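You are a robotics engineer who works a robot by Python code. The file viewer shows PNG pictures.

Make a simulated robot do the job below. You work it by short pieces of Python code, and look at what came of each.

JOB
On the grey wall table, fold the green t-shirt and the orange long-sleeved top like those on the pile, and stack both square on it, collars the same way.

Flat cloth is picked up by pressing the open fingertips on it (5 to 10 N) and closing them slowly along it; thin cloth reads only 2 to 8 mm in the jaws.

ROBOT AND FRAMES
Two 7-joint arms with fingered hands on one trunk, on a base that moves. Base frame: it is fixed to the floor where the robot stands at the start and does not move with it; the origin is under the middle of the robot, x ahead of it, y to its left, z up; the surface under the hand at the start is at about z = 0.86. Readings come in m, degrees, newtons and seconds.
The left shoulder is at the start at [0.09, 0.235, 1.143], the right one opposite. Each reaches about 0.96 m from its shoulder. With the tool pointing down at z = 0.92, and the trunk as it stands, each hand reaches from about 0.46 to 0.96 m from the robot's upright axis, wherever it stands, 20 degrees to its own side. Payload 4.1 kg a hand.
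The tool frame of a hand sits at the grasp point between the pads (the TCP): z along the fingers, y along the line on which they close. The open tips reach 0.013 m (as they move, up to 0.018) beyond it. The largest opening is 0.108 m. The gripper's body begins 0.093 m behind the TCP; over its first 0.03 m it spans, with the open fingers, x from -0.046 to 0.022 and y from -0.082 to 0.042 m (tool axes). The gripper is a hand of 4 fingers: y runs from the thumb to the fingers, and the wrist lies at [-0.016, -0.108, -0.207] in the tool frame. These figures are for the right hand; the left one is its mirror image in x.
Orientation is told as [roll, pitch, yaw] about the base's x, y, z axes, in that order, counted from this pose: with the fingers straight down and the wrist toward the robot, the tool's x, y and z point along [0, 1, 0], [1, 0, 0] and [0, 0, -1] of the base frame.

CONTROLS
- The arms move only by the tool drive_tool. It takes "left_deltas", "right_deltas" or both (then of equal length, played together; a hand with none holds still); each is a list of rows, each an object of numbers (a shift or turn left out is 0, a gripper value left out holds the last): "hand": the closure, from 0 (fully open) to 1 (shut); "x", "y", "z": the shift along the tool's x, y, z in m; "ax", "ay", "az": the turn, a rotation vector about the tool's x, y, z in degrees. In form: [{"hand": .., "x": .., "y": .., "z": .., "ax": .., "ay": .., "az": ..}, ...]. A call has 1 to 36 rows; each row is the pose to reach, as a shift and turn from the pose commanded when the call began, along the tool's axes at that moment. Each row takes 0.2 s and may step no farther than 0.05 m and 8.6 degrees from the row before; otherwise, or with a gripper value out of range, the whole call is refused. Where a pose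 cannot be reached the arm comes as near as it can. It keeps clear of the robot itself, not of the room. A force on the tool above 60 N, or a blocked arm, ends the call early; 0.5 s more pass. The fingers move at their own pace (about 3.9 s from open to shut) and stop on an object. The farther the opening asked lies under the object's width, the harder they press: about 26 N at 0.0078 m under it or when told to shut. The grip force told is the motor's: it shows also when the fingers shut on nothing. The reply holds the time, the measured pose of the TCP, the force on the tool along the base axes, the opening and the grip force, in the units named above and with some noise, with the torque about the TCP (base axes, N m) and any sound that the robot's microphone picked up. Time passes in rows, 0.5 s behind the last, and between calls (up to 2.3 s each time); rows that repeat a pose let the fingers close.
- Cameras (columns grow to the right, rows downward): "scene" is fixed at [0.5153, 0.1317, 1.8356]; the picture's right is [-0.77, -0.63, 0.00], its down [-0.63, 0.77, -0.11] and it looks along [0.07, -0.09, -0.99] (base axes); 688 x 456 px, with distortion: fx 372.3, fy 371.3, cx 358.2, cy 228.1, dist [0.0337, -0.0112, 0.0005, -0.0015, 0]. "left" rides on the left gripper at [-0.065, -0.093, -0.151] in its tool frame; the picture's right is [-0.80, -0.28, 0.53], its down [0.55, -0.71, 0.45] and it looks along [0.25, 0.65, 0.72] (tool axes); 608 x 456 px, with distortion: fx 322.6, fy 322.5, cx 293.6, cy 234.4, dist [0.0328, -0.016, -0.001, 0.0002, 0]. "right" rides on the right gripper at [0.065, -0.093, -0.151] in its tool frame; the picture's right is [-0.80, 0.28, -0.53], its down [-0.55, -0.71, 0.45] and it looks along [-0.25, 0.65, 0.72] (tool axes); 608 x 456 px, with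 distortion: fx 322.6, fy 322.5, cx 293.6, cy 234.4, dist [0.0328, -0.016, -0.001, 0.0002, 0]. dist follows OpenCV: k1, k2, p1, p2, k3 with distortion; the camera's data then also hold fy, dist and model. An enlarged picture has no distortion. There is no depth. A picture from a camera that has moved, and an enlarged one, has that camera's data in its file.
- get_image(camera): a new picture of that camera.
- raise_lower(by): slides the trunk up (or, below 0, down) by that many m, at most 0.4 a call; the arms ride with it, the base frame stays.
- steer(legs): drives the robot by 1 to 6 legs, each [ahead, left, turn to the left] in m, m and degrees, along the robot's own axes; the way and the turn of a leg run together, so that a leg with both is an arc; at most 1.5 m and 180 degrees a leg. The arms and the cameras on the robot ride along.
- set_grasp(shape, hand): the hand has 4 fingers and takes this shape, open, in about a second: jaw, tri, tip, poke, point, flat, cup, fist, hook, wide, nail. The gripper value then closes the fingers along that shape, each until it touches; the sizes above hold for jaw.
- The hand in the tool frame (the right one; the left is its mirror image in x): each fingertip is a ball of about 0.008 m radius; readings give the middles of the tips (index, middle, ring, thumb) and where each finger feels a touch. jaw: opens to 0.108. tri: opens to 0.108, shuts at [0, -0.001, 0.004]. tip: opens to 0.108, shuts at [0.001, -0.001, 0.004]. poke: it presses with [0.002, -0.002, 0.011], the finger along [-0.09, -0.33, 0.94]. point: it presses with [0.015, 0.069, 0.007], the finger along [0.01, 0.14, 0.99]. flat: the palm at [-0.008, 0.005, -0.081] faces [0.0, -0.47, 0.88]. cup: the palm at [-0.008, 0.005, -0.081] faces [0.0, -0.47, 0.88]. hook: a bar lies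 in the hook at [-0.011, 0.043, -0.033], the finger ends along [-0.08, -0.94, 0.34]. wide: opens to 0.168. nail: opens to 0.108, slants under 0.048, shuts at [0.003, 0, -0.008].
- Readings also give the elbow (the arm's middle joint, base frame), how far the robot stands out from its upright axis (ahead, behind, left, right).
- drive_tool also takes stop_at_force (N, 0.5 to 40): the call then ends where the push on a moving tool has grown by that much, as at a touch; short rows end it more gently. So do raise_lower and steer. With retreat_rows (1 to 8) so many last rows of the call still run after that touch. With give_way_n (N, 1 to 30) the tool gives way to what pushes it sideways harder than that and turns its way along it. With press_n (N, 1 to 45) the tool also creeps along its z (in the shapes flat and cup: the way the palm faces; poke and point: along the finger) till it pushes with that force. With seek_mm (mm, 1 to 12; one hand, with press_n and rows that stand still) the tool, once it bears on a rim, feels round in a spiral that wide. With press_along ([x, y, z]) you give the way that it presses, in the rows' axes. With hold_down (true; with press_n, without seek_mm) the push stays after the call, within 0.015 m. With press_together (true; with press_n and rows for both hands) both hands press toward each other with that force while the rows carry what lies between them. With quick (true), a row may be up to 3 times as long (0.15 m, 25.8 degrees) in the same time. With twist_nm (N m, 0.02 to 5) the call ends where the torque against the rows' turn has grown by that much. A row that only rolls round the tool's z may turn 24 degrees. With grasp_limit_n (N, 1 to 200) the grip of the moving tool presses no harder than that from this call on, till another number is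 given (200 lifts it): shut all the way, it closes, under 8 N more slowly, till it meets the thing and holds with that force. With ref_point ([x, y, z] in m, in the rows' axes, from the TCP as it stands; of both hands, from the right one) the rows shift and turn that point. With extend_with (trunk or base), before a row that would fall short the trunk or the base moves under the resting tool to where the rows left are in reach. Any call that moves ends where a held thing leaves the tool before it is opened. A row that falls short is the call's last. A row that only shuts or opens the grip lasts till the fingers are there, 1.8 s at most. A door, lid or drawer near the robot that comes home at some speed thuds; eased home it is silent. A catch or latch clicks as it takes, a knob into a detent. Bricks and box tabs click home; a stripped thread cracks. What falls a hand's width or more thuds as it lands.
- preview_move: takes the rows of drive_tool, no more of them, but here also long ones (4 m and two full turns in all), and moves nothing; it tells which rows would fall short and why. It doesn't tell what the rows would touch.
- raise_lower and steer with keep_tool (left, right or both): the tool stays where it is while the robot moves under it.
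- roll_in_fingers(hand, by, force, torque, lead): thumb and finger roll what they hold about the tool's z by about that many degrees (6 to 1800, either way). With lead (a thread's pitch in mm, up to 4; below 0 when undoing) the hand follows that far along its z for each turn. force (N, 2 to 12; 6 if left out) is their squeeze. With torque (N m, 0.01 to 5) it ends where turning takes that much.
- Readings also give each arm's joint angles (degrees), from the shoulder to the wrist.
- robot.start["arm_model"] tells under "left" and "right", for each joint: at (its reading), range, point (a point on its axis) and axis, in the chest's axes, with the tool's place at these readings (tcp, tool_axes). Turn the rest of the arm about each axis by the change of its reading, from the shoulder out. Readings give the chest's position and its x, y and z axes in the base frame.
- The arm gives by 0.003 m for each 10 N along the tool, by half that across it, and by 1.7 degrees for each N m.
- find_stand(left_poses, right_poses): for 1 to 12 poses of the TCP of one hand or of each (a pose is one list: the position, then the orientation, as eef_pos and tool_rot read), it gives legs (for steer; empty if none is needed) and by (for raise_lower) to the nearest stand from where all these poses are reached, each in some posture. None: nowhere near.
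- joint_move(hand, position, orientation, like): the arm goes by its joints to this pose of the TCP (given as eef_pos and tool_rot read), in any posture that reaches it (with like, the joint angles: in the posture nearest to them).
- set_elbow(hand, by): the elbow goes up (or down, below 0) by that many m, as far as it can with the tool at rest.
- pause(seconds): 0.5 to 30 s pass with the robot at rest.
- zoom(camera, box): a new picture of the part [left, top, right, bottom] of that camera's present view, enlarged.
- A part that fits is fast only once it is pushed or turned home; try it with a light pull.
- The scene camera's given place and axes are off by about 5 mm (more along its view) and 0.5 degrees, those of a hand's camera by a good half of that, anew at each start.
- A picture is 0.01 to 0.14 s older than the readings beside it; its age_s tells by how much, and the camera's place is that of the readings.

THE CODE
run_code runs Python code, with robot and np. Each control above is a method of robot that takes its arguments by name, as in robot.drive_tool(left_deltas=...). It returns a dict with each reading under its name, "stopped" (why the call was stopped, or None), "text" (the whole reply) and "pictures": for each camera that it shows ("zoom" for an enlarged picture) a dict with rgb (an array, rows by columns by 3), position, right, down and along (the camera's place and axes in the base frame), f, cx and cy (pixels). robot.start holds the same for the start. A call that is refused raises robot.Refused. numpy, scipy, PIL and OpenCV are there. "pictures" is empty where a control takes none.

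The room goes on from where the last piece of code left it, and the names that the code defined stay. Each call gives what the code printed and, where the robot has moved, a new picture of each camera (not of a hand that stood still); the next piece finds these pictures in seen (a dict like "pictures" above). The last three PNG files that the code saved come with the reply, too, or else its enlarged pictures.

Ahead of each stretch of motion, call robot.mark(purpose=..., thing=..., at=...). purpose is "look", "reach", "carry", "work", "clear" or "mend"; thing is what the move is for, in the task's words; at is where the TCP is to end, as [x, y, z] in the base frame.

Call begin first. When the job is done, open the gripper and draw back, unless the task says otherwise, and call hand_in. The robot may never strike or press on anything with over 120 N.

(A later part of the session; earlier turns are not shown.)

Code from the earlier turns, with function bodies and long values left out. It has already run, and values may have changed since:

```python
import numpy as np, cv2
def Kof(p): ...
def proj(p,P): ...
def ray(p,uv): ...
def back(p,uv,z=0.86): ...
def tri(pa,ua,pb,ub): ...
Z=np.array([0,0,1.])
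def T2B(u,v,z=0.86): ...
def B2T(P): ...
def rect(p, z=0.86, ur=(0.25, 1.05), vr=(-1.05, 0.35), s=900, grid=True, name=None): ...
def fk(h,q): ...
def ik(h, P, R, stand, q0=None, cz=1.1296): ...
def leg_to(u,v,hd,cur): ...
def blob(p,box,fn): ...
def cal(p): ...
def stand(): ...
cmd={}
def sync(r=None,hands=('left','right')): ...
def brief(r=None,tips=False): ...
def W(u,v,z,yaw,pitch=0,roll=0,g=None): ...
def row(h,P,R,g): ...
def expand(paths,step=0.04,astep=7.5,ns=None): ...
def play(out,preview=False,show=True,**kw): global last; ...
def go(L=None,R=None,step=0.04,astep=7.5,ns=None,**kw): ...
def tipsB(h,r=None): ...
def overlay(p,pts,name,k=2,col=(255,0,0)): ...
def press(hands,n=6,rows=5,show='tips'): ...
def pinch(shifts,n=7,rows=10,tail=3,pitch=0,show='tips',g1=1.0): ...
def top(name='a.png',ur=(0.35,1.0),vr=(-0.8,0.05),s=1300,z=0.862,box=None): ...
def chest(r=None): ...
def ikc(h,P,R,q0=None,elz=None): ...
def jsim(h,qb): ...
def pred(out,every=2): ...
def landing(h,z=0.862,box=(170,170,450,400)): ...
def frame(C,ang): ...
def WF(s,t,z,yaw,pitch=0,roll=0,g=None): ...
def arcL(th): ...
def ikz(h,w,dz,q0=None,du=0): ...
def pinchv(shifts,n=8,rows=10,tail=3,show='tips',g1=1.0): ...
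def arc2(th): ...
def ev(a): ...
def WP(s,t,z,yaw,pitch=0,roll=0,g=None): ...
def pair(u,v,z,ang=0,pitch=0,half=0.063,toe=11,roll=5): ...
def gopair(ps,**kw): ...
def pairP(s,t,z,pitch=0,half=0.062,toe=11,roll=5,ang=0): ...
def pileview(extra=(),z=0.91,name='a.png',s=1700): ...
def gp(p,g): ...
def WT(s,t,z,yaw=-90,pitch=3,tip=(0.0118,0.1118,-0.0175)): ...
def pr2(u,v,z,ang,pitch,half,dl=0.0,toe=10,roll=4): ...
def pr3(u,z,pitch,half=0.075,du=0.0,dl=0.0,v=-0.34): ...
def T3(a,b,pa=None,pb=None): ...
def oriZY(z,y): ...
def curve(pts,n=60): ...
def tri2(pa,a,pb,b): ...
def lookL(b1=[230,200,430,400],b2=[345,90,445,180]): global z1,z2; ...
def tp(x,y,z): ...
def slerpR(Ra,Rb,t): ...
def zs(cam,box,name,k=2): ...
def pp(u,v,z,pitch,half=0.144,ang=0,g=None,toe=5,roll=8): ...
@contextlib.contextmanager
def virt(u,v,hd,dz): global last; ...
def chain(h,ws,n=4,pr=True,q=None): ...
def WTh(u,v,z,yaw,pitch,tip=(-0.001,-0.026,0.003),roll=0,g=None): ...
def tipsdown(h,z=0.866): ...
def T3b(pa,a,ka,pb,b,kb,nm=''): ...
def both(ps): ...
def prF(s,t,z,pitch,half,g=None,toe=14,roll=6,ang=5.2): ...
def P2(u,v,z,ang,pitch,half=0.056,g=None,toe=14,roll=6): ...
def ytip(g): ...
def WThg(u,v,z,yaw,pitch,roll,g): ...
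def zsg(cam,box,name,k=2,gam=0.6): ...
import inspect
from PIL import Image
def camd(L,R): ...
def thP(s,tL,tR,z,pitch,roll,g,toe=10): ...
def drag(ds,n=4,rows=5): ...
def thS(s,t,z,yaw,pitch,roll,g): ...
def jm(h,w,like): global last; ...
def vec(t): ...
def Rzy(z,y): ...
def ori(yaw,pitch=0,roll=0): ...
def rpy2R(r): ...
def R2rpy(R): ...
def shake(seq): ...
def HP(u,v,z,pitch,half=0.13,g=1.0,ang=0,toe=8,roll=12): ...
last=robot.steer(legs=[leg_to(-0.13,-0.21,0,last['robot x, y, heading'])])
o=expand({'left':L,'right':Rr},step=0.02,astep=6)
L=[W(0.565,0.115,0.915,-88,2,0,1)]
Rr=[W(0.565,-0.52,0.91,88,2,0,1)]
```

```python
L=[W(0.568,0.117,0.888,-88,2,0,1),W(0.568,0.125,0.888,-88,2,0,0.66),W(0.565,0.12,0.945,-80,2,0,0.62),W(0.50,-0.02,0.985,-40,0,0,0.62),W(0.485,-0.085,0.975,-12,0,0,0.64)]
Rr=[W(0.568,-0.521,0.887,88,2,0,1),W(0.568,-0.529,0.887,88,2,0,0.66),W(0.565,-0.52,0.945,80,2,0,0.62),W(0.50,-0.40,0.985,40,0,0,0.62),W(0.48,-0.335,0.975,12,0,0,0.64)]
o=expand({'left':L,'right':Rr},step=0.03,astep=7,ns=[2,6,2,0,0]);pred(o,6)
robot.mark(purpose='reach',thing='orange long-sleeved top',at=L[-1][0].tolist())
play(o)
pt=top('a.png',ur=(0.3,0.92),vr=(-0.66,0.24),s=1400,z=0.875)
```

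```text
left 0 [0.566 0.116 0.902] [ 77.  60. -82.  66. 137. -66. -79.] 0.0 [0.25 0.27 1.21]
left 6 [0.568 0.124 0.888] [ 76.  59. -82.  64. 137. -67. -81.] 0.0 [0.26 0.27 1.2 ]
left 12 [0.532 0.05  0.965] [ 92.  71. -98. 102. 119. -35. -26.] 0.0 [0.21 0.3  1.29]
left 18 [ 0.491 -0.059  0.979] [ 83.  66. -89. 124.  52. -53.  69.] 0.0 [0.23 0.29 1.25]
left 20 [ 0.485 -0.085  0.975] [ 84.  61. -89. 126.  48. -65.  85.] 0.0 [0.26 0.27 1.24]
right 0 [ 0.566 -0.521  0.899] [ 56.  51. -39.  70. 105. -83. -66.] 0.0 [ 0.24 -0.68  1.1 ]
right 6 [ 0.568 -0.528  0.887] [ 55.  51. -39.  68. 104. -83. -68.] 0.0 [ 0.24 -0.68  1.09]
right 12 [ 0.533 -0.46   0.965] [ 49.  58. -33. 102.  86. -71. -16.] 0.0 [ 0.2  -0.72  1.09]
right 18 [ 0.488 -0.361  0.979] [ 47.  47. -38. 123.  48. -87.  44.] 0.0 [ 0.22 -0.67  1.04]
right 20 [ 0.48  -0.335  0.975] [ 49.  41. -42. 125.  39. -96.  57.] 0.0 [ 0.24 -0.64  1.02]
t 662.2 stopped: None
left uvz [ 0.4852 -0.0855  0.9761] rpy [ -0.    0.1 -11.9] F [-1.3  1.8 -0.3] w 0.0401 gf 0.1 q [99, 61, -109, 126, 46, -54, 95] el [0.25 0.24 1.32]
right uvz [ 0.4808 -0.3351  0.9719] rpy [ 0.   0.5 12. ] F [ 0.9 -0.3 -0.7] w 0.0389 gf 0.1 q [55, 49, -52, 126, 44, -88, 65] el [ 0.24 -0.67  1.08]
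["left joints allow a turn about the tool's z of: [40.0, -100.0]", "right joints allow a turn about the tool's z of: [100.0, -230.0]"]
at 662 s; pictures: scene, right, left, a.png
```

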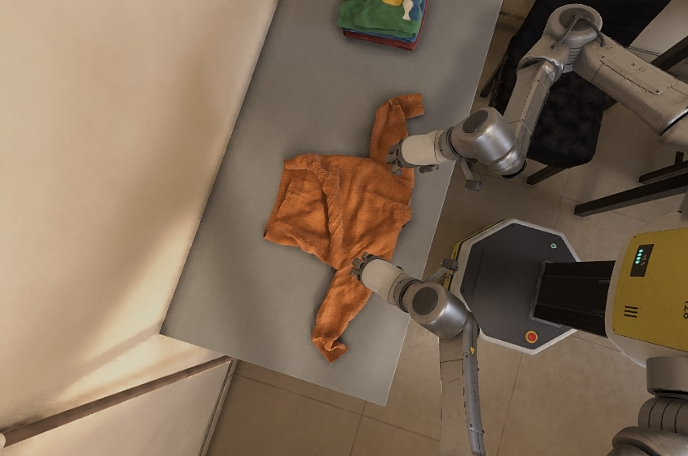

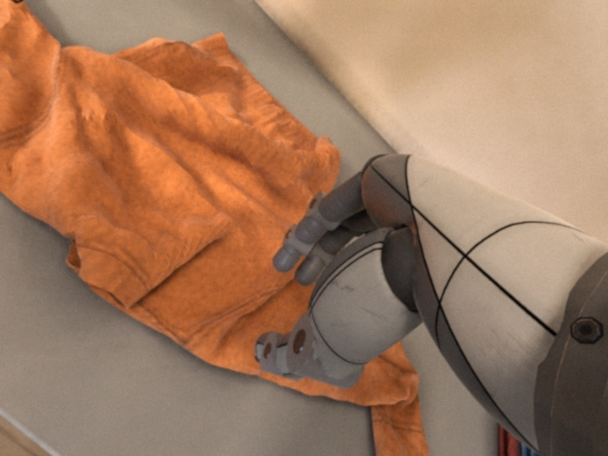

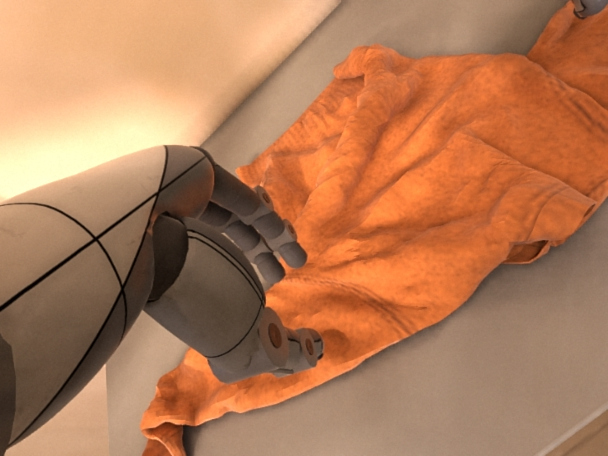

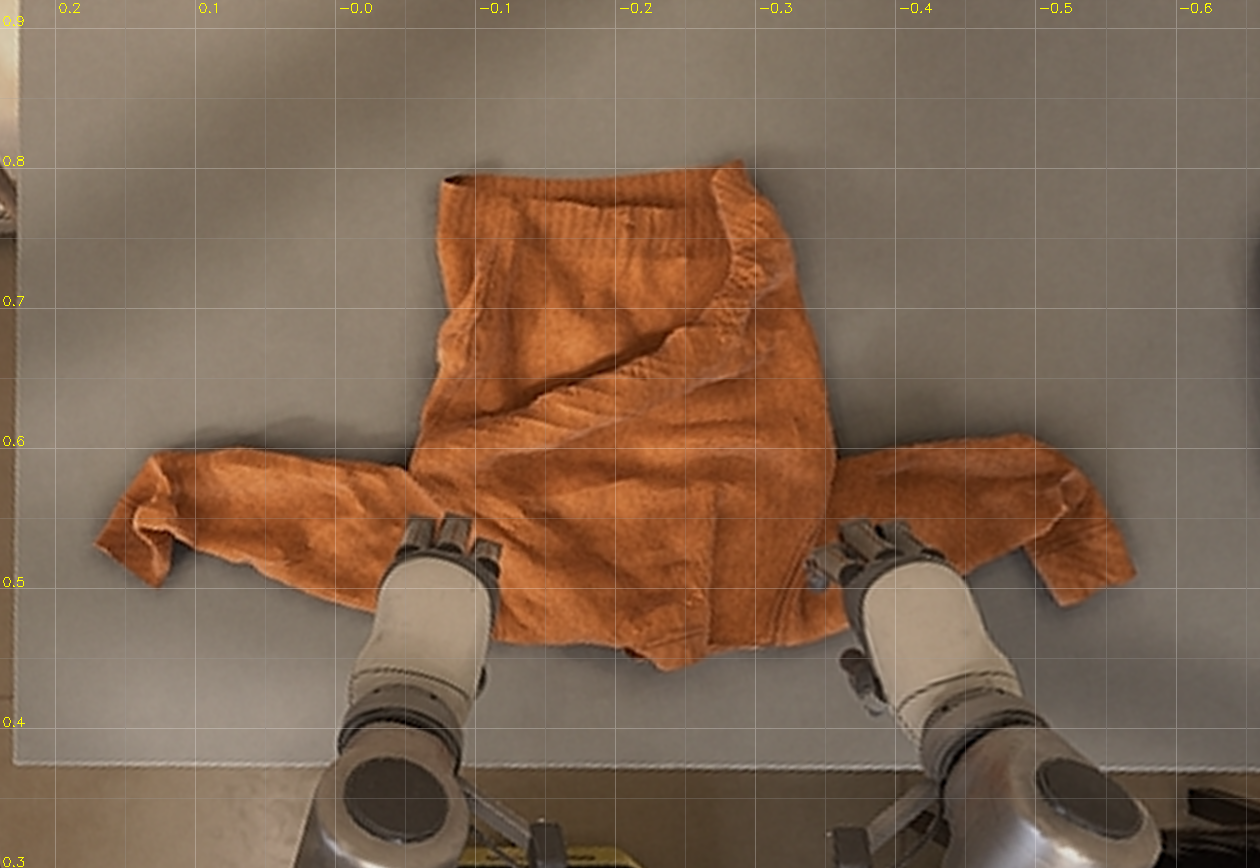

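```python
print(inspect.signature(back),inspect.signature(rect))
for cam,px in (('left',(410,335)),('right',(187,345))):
    print(B2T(back(seen[cam],px,0.868)))
ims=[rect(seen[c_],z=0.87,ur=(0.40,0.62),vr=vr_,s=3000) for c_,vr_ in (('left',(-0.25,-0.03)),('right',(-0.40,-0.18)))]
Image.fromarray(np.hstack(ims)).save('a.png')
```

```text
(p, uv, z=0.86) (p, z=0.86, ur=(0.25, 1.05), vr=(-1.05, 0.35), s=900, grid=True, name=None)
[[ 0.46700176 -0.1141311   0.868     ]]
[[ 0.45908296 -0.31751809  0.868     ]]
at 662 s; pictures: a.png
```

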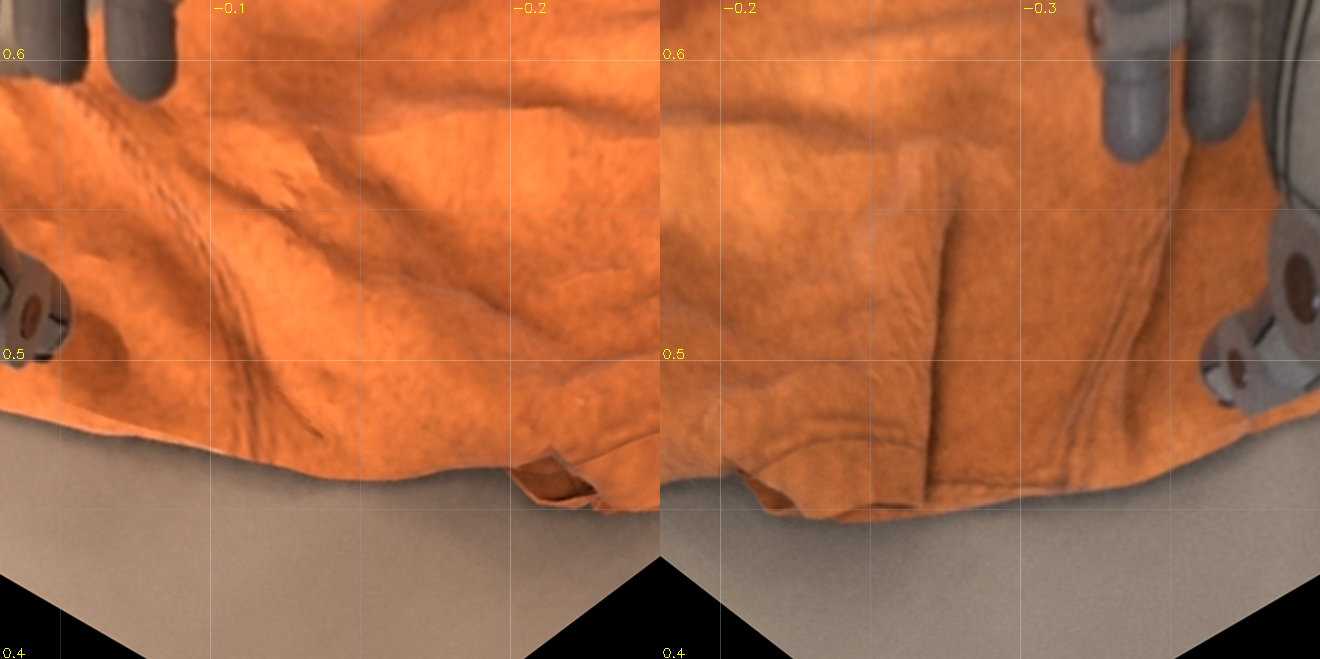

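```python
L=[W(0.497,-0.112,0.915,-6,2,0,0.69),W(0.498,-0.113,0.88,-6,2,0,0.69)];Rr=[W(0.489,-0.317,0.915,6,2,0,0.69),W(0.490,-0.316,0.88,6,2,0,0.69)]
print([round(camd(a,b),3) for a,b in zip(L,Rr)])
go(L=L,R=Rr,step=0.018,show=False)
press(('left','right'),8,7,show='tips')
pinch({'left':0.004,'right':0.004},n=8,rows=11)
```

```text
[np.float64(0.097), np.float64(0.095)]
t 666.2 stopped: None
left uvz [ 0.498  -0.1138  0.874 ] rpy [-0.1 -1.7 -6. ] F [-2.2  1.1  9.1] w 0.0345 gf 0.0 q [87, 50, -109, 118, 32, -59, 108] el [0.29 0.21 1.23]
   tips [[-0.0097, 0.0244, 0.0039], [0.0093, 0.025, 0.0037], [0.0267, 0.0258, -0.0003], [0.0021, -0.0252, 0.0036]] {}
right uvz [ 0.4896 -0.316   0.8741] rpy [-0.1 -1.3  6.3] F [-0.8 -1.3  8.5] w 0.0352 gf 0.0 q [48, 43, -60, 119, 27, -84, 71] el [ 0.23 -0.64  1.02]
   tips [[0.0079, 0.0248, 0.0029], [-0.0102, 0.0237, 0.0041], [-0.0269, 0.0253, -0.0008], [-0.0022, -0.0257, 0.003]] {}
["left joints allow a turn about the tool's z of: [360.0, -90.0]", "right joints allow a turn about the tool's z of: [90.0, -240.0]"]
t 670.9 stopped: None
left uvz [ 0.5015 -0.1145  0.8725] rpy [-0.3 -2.2 -6.1] F [-3.3  1.   8. ] w 0.0085 gf 26.4 q [86, 50, -109, 117, 31, -59, 107] el [0.3  0.21 1.23]
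   tips [[-0.008, 0.0123, 0.0045], [0.0096, 0.0082, 0.0031], [0.0277, 0.007, 0.0005], [-0.0022, -0.0032, -0.0001]] {}
right uvz [ 0.4935 -0.3153  0.8726] rpy [-0.1 -1.7  6.3] F [-0.6 -1.7  8.5] w 0.0087 gf 26.2 q [48, 42, -60, 118, 26, -83, 71] el [ 0.23 -0.64  1.02]
   tips [[0.0088, 0.0102, 0.0031], [-0.0099, 0.011, 0.0026], [-0.0287, 0.0073, -0.0002], [0.0021, -0.0025, -0.0001]] {}
["left joints allow a turn about the tool's z of: [360.0, -90.0]", "right joints allow a turn about the tool's z of: [70.0, -240.0]"]
at 671 s; pictures: scene, right, left
```

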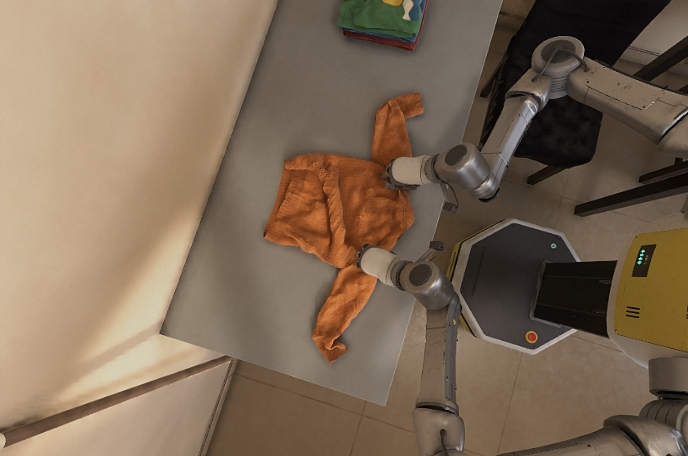

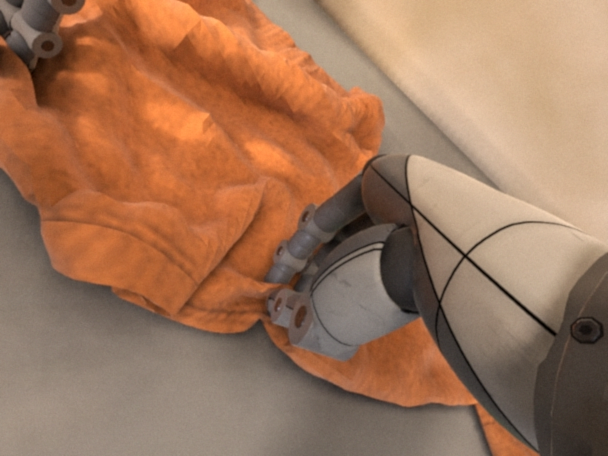

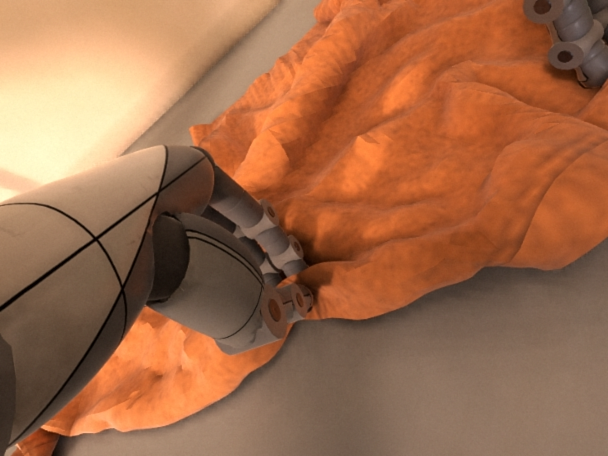

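```python
path=[HP(0.50,-0.215,0.90,4,half=0.108,toe=6,roll=2),HP(0.51,-0.215,0.96,8,half=0.126,toe=6,roll=5)]
robot.mark(purpose='work',thing='orange long-sleeved top',at=path[-1][0][0].tolist())
play(expand(both(path),step=0.012,astep=6),show='tips')
pt=top('a.png',ur=(0.3,0.92),vr=(-0.66,0.24),s=1400,z=0.9)
```

```text
t 673.3 stopped: None
left uvz [ 0.5103 -0.0888  0.9572] rpy [-4.7 -7.7 -5.7] F [-1.2 -0.5 -3. ] w 0.0008 gf 26.1 q [90, 60, -106, 124, 31, -56, 107] el [0.26 0.25 1.27]
   tips [[-0.0144, 0.0102, 0.0051], [0.009, 0.0085, 0.0034], [0.0273, 0.0041, 0.0004], [-0.0019, -0.0015, 0.0013]] {}
right uvz [ 0.5102 -0.3416  0.9563] rpy [ 4.9 -7.8  5.9] F [ 0.5 -0.9 -2.3] w 0.0016 gf 26.0 q [50, 49, -52, 124, 31, -81, 71] el [ 0.22 -0.68  1.05]
   tips [[0.0083, 0.0124, 0.005], [-0.0099, 0.0087, 0.0049], [-0.027, 0.0037, -0.0009], [0.0027, 0.0005, 0.0014]] {}
["left joints allow a turn about the tool's z of: [360.0, -90.0]", "right joints allow a turn about the tool's z of: [90.0, -240.0]"]
at 673 s; pictures: scene, right, left, a.png
```

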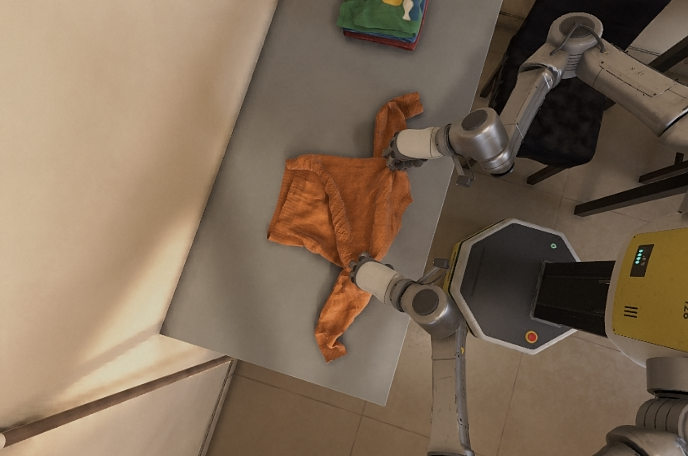

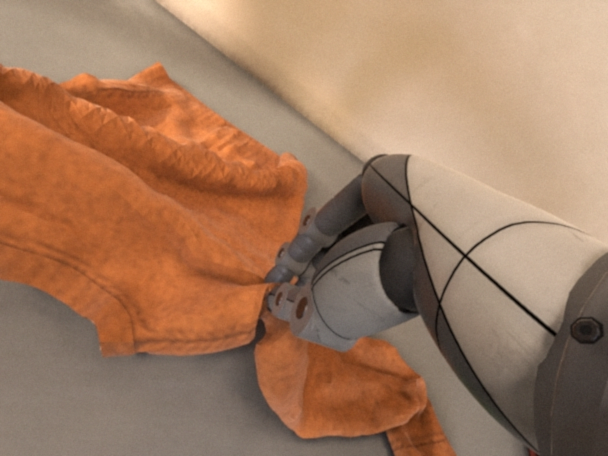

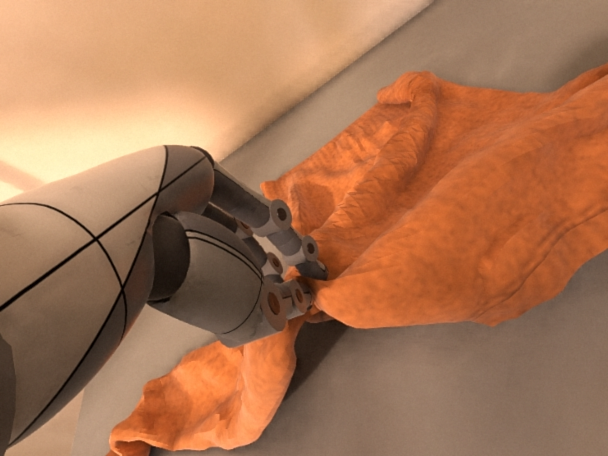

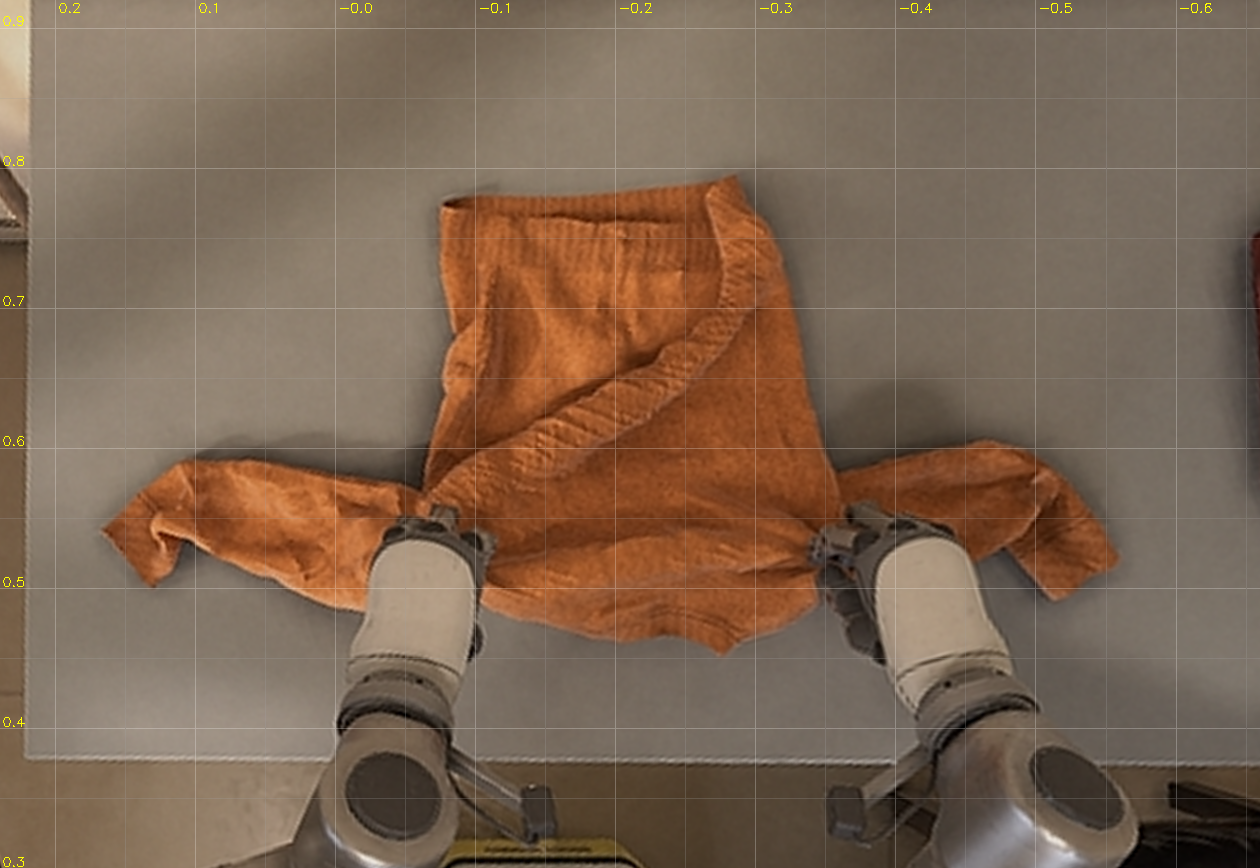

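```python
H2=lambda u,z,p,**k: HP(u,-0.215,z,p,half=0.1245,toe=6,roll=5,**k)
o=expand(both([H2(0.56,1.08,10),H2(0.62,1.22,14),H2(0.65,1.33,16)]),step=0.03,astep=6);pred(o,5)
play(o,show=False)
last=robot.steer(legs=[leg_to(-0.04,-0.212,0,last['robot x, y, heading'])]);sync();print(stand())
up=(0.04,0,0.05);dn=(-0.03,0,-0.05)
shake([up,dn,up,dn,up,dn,(0.02,0,0),(0.02,0,0)])
za=zs('scene',[170,40,400,320],'a.png',2)
```

```text
left 0 [ 0.52  -0.089  0.984] [  93.   61. -105.  123.   34.  -54.  104.] 0.0 [0.26 0.25 1.28]
left 5 [ 0.57  -0.09   1.103] [ 105.   62. -101.  116.   53.  -52.   91.] 0.0 [0.24 0.24 1.35]
left 10 [ 0.62 -0.09  1.22] [113.  59. -97. 103.  69. -52.  76.] 0.0 [0.24 0.21 1.39]
left 14 [ 0.65 -0.09  1.33] [118.  55. -92.  87.  82. -56.  61.] 0.0 [0.24 0.18 1.42]
right 0 [ 0.52  -0.341  0.984] [ 53.  49. -51. 122.  34. -81.  70.] 0.0 [ 0.23 -0.67  1.07]
right 5 [ 0.57  -0.34   1.103] [ 66.  49. -45. 114.  46. -84.  64.] 0.0 [ 0.27 -0.65  1.14]
right 10 [ 0.62 -0.34  1.22] [ 78.  47. -43. 100.  52. -85.  56.] 0.0 [ 0.3  -0.62  1.21]
right 14 [ 0.65 -0.34  1.33] [ 91.  44. -42.  84.  57. -85.  47.] 0.0 [ 0.31 -0.58  1.28]
(np.float64(-0.03780486893739035), np.float64(-0.2092850732484922), np.float64(-0.1999999999999993))
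t 685.6 stopped: None
left uvz [ 0.7705 -0.0952  1.3255] rpy [ -4.6 -15.9  -6. ] F [-1.3 -0.5 -1. ] w 0.0 gf 26.0 q [120, 53, -97, 83, 84, -52, 59] el [0.34 0.16 1.43]
   tips [[-0.0086, 0.0131, 0.0065], [0.0099, 0.0082, 0.0042], [0.0276, 0.003, 0.0003], [-0.0026, 0.0009, 0.0018]] {}
right uvz [ 0.7694 -0.3415  1.3248] rpy [  4.6 -15.9   6.1] F [ 1.3 -0.7 -0.5] w 0.0009 gf 26.1 q [92, 42, -42, 80, 56, -84, 45] el [ 0.41 -0.57  1.28]
   tips [[0.0071, 0.0118, 0.0048], [-0.01, 0.0082, 0.0042], [-0.0275, 0.0031, -0.0003], [0.0031, 0.0006, -0.0002]] {}
["left joints allow a turn about the tool's z of: [70.0, -80.0]", "right joints allow a turn about the tool's z of: [80.0, -70.0]"]
at 686 s; pictures: scene, right, left, a.png
```

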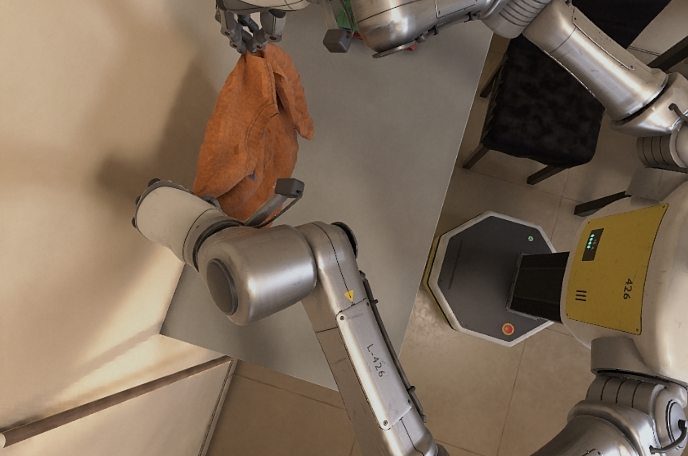

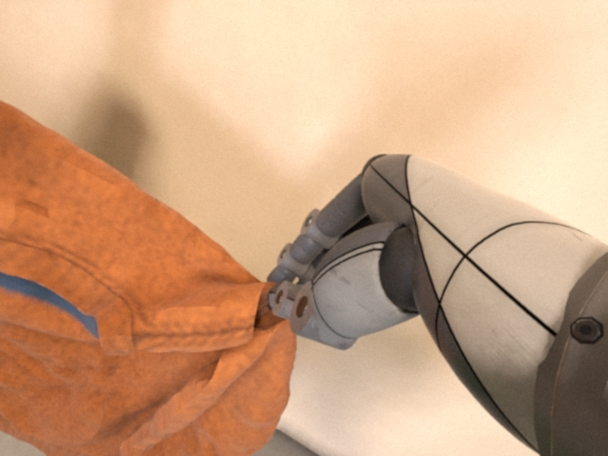

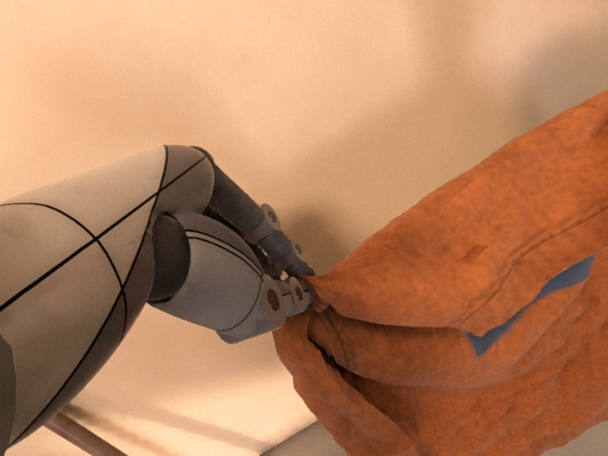

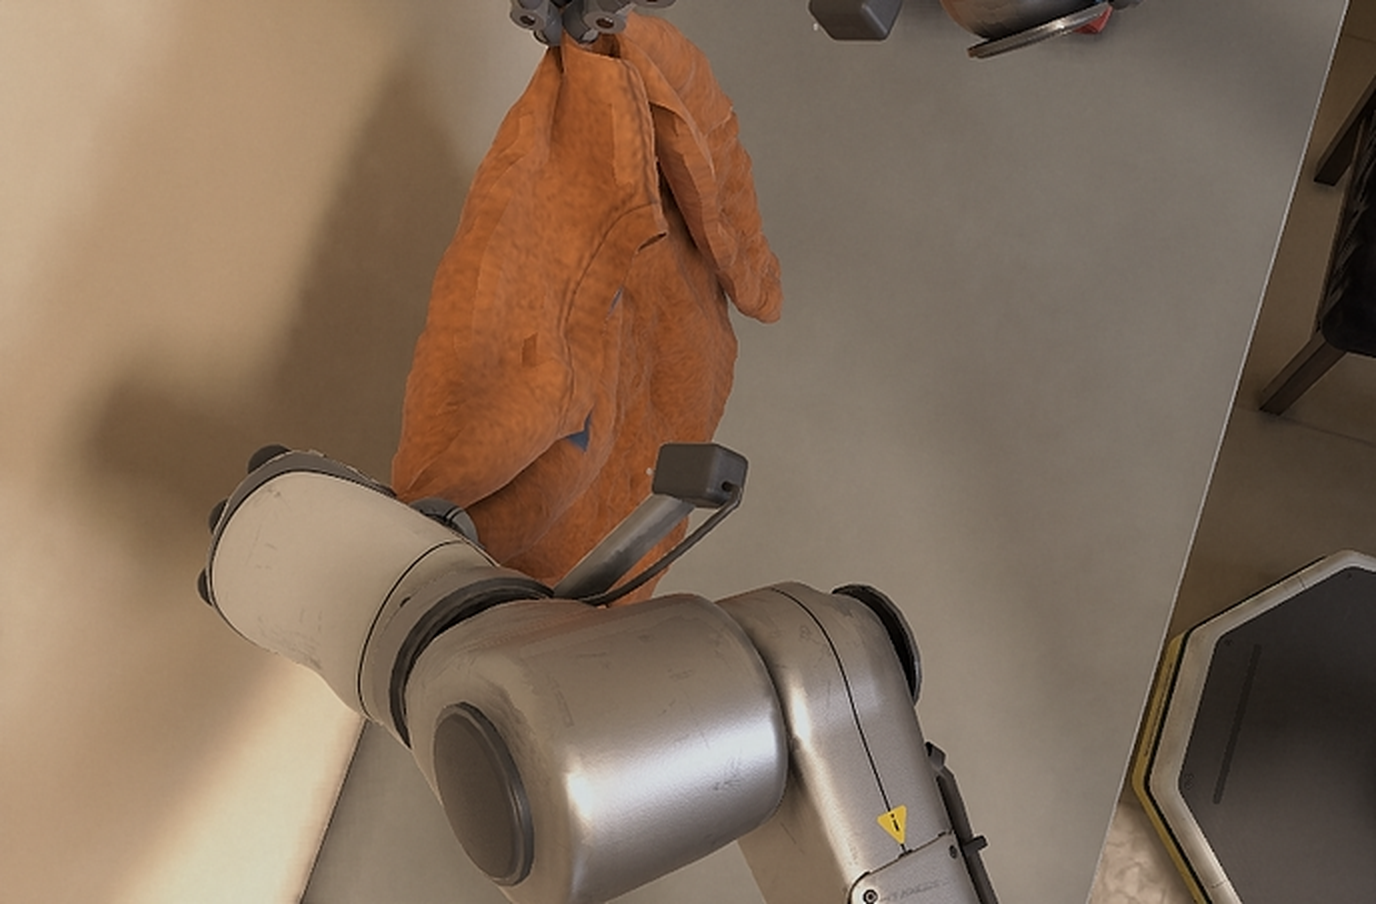

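```python
H3=lambda u,z,p,toe=30,roll=-8,half=0.124,**k: HP(u,-0.215,z,p,half=half,toe=toe,roll=roll,**k)
path=[H3(0.84,1.27,16)]
print(camd(*path[0]))
o=expand(both(path),step=0.02,astep=5);pred(o,5);play(o,show='tips')
za=zs('scene',[130,40,360,320],'a.png',2)
```

```text
0.2282331018366052
left 0 [ 0.782 -0.094  1.315] [118.  51. -96.  79.  86. -50.  52.] 0.0 [0.35 0.15 1.42]
left 4 [ 0.84  -0.091  1.27 ] [110.  44. -89.  63.  94. -46.  17.] 0.0 [0.39 0.12 1.37]
right 0 [ 0.782 -0.341  1.315] [ 91.  41. -43.  77.  57. -80.  39.] 0.0 [ 0.41 -0.56  1.27]
right 4 [ 0.84  -0.339  1.27 ] [ 92.  36. -45.  61.  63. -68.  10.] 0.0 [ 0.42 -0.53  1.27]
t 690.3 stopped: None
left uvz [ 0.8408 -0.0911  1.2699] rpy [  7.8 -16.2 -29.9] F [-1.2 -1.9 -2. ] w 0.0 gf 25.3 q [111, 45, -91, 65, 95, -44, 18] el [0.38 0.13 1.38]
   tips [[-0.0086, 0.0131, 0.0065], [0.0099, 0.0082, 0.0042], [0.0276, 0.003, 0.0003], [-0.0026, 0.0009, 0.0018]] {}
right uvz [ 0.8415 -0.3386  1.2696] rpy [ -8.  -16.1  30.1] F [ 1.2 -1.6 -0.9] w 0.0009 gf 25.9 q [92, 37, -45, 62, 63, -68, 11] el [ 0.42 -0.53  1.27]
   tips [[0.0071, 0.0118, 0.0048], [-0.01, 0.0082, 0.0042], [-0.0275, 0.0031, -0.0003], [0.0031, 0.0006, -0.0002]] {}
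["left joints allow a turn about the tool's z of: [30.0, -90.0]", "right joints allow a turn about the tool's z of: [90.0, -30.0]"]
at 690 s; pictures: scene, right, left, a.png
```

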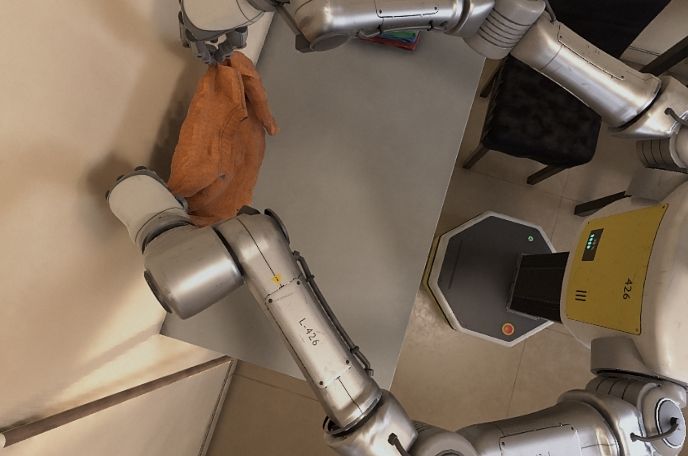

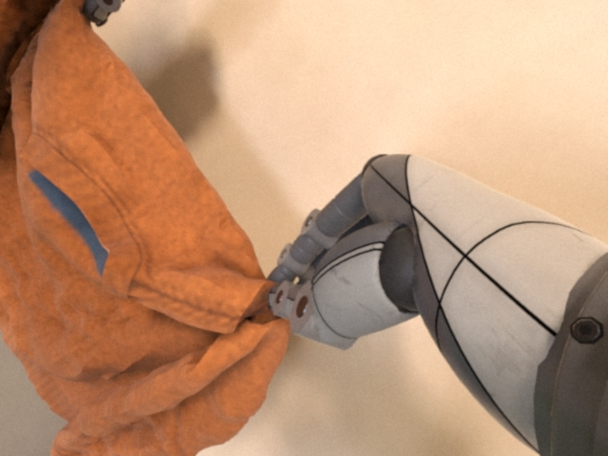

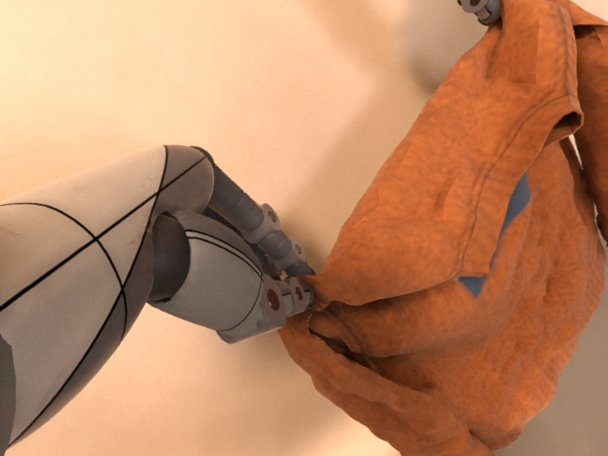

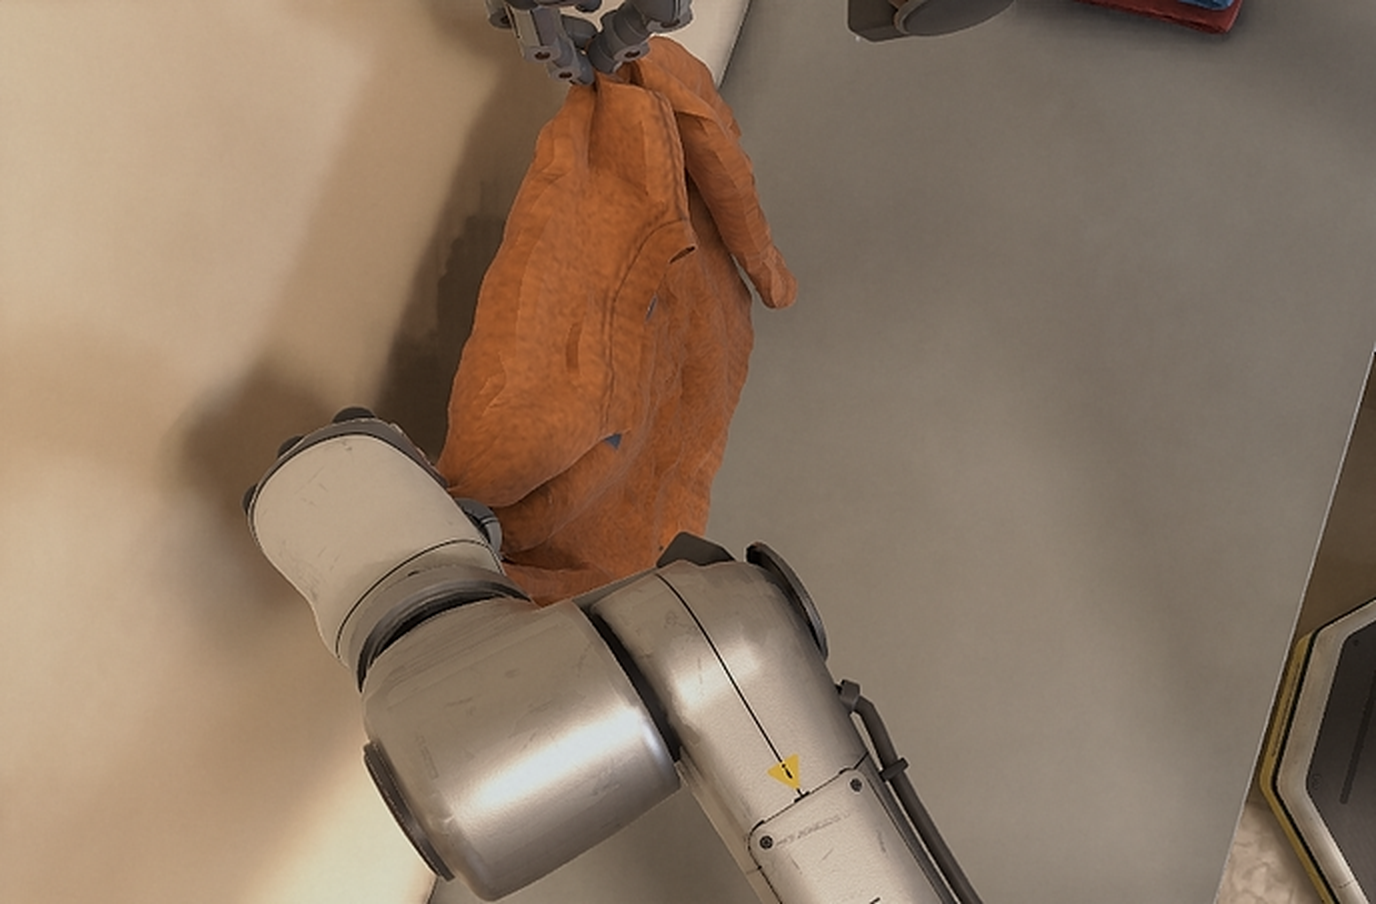

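```python
path=[H3(0.865,1.215,16,toe=26),H3(0.83,1.175,16,toe=24),H3(0.70,1.06,14,toe=20,roll=-5),H3(0.56,0.965,6,toe=14,roll=-2),H3(0.475,0.93,-6,toe=8,roll=0),H3(0.48,0.90,-6,toe=6,roll=0)]
o=expand(both(path),step=0.025,astep=5);pred(o,5);r=play(o,preview=True)
if 'every row is in reach' in r['text']:
    robot.mark(purpose='work',thing='orange long-sleeved top',at=path[-1][0][0].tolist());play(o,show='tips')
    pt=top('a.png',ur=(0.3,0.92),vr=(-0.56,0.14),s=1500,z=0.872)
```

```text
left 0 [ 0.848 -0.091  1.252] [110.  43. -92.  63.  93. -43.  19.] 0.0 [0.39 0.12 1.37]
left 5 [ 0.83  -0.091  1.175] [104.  47. -95.  78.  73. -40.  43.] 0.0 [0.39 0.16 1.34]
left 10 [ 0.737 -0.091  1.093] [ 95.  57. -92. 103.  50. -47.  67.] 0.0 [0.37 0.22 1.3 ]
left 15 [ 0.64  -0.091  1.019] [ 88.  61. -93. 121.  39. -57.  82.] 0.0 [0.36 0.26 1.26]
left 20 [ 0.539 -0.091  0.956] [ 83.  61. -95. 134.  36. -68.  94.] 0.0 [0.35 0.27 1.24]
left 25 [ 0.48  -0.091  0.9  ] [ 79.  58. -97. 138.  39. -74. 103.] 0.0 [0.36 0.26 1.21]
right 0 [ 0.848 -0.339  1.252] [ 90.  35. -46.  61.  62. -67.  11.] 0.0 [ 0.43 -0.53  1.26]
right 5 [ 0.83  -0.339  1.175] [ 80.  38. -47.  75.  51. -67.  25.] 0.0 [ 0.42 -0.56  1.2 ]
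right 10 [ 0.737 -0.339  1.093] [ 66.  44. -45. 101.  42. -74.  41.] 0.0 [ 0.38 -0.62  1.12]
right 15 [ 0.64  -0.339  1.019] [ 55.  46. -47. 119.  36. -82.  53.] 0.0 [ 0.35 -0.66  1.07]
right 20 [ 0.539 -0.339  0.956] [ 47.  47. -49. 133.  34. -93.  64.] 0.0 [ 0.32 -0.67  1.03]
right 25 [ 0.48  -0.339  0.9  ] [  42.   44.  -52.  137.   34. -101.   73.] 0.0 [ 0.3  -0.67  1.  ]
26 rows; every row is in reach
left fingertips at the last pose, as now bent (base frame): [[0.493, 0.095, 0.892], [0.484, 0.11, 0.895], [0.474, 0.125, 0.899], [0.48, 0.096, 0.899]]
right fingertips at the last pose, as now bent (base frame): [[0.581, -0.118, 0.893], [0.585, -0.135, 0.894], [0.589, -0.152, 0.899], [0.573, -0.126, 0.899]]
t 698.5 stopped: None
left uvz [ 0.4802 -0.0909  0.8998] rpy [ 0.1  6.2 -5.9] F [-0.3 -1.5  0.9] w 0.0 gf 25.9 q [86, 58, -106, 138, 38, -70, 108] el [0.36 0.25 1.24]
   tips [[-0.0091, 0.0128, 0.0053], [0.0099, 0.0082, 0.0042], [0.0276, 0.003, 0.0003], [-0.0026, 0.0009, 0.0018]] {}
right uvz [ 0.4812 -0.3391  0.8985] rpy [0. 6. 6.] F [-0.2 -0.2 -0.2] w 0.0015 gf 25.6 q [44, 46, -55, 137, 34, -99, 75] el [ 0.3  -0.67  1.01]
   tips [[0.0064, 0.0131, 0.0049], [-0.01, 0.0082, 0.0042], [-0.0275, 0.0031, -0.0003], [0.0031, 0.0006, -0.0002]] {}
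["left joints allow a turn about the tool's z of: [70.0, -80.0]", "right joints allow a turn about the tool's z of: [80.0, -260.0]"]
at 699 s; pictures: scene, right, left, a.png
```

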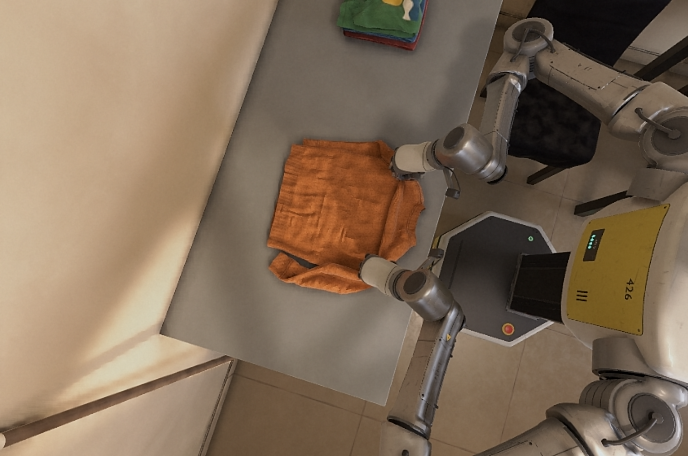

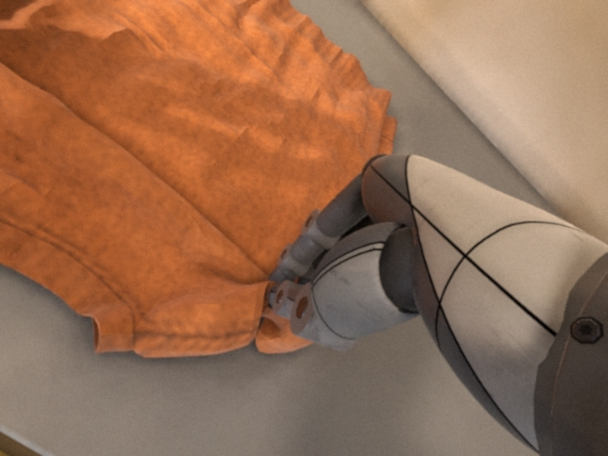

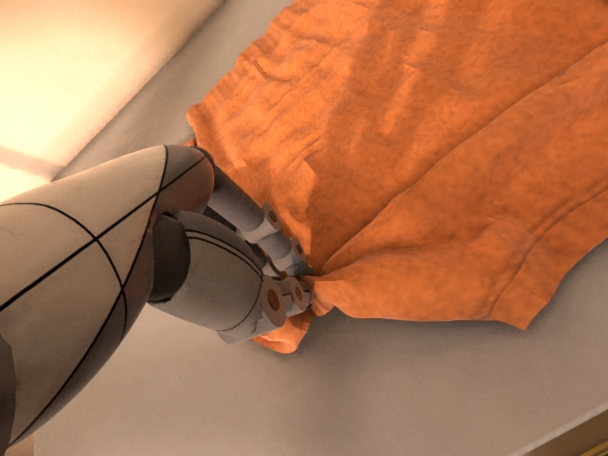

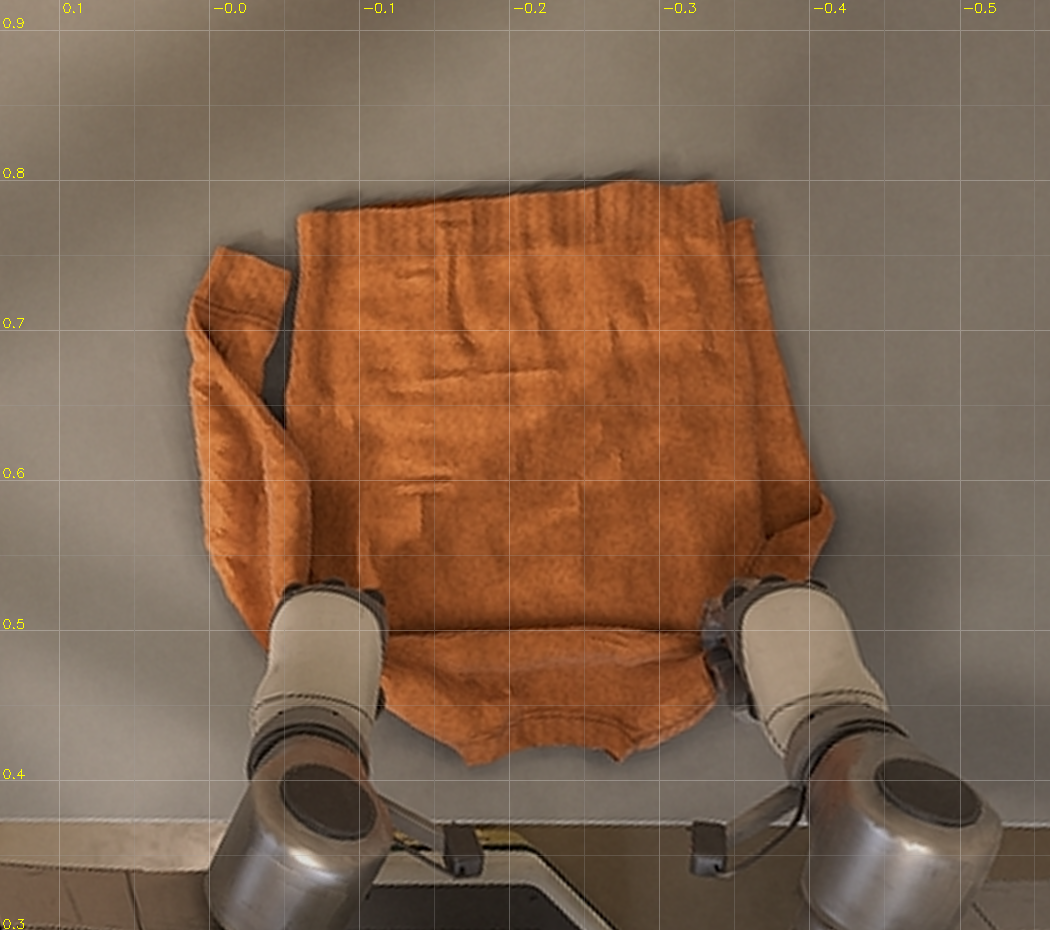

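```python
play(expand(both([H3(0.479,0.879,2,toe=6,roll=0,half=0.126)]),step=0.01,astep=5),show=False)
press(('left','right'),4,3,show=False)
pinch({'left':-0.014,'right':-0.014},n=4,rows=7,tail=1,g1=0.68,show=False)
L=[(cmd['left'][0]+0.04*Z,cmd['left'][1],0.62),W(0.53,0.03,1.03,-20,0,0,0.62)];Rr=[(cmd['right'][0]+0.04*Z,cmd['right'][1],0.62),W(0.56,-0.45,1.02,25,0,0,0.62)]
robot.mark(purpose='clear',thing='orange long-sleeved top',at=Rr[-1][0].tolist())
o=expand({'left':L,'right':Rr},step=0.03,astep=6);pred(o,4);play(o)
pt=top('a.png',ur=(0.33,0.88),vr=(-0.52,0.1),s=1800,z=0.87)
```

```text
left 0 [ 0.466 -0.088  0.897] [  81.   59. -107.  142.   24.  -76.  112.] 0.0 [0.35 0.26 1.21]
left 4 [ 0.498 -0.029  0.974] [  90.   75. -104.  142.   37.  -59.   93.] 0.0 [0.29 0.32 1.29]
left 7 [0.53 0.03 1.03] [  98.   84. -103.  136.   58.  -47.   67.] 0.0 [0.23 0.34 1.32]
right 0 [ 0.466 -0.342  0.896] [ 39.  47. -58. 141.  22. -97.  76.] 0.0 [ 0.27 -0.68  0.99]
right 4 [ 0.513 -0.396  0.968] [ 44.  59. -44. 138.  44. -86.  61.] 0.0 [ 0.27 -0.73  1.07]
right 7 [ 0.56 -0.45  1.02] [ 47.  66. -35. 128.  63. -77.  40.] 0.0 [ 0.26 -0.76  1.12]
t 705.5 stopped: None
left uvz [0.5302 0.0296 1.03  ] rpy [  0.1  -0.3 -20. ] F [-2.5 -0.  -1.6] w 0.0396 gf 0.0 q [102, 85, -109, 136, 55, -45, 70] el [0.23 0.34 1.34]
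right uvz [ 0.5596 -0.4496  1.0211] rpy [ 0.  -0.5 24.7] F [-0.6 -1.  -0.2] w 0.0397 gf 0.0 q [47, 67, -36, 130, 62, -76, 42] el [ 0.25 -0.76  1.12]
["left joints allow a turn about the tool's z of: [30.0, -110.0]", "right joints allow a turn about the tool's z of: [120.0, -210.0]"]
at 705 s; pictures: scene, right, left, a.png
```

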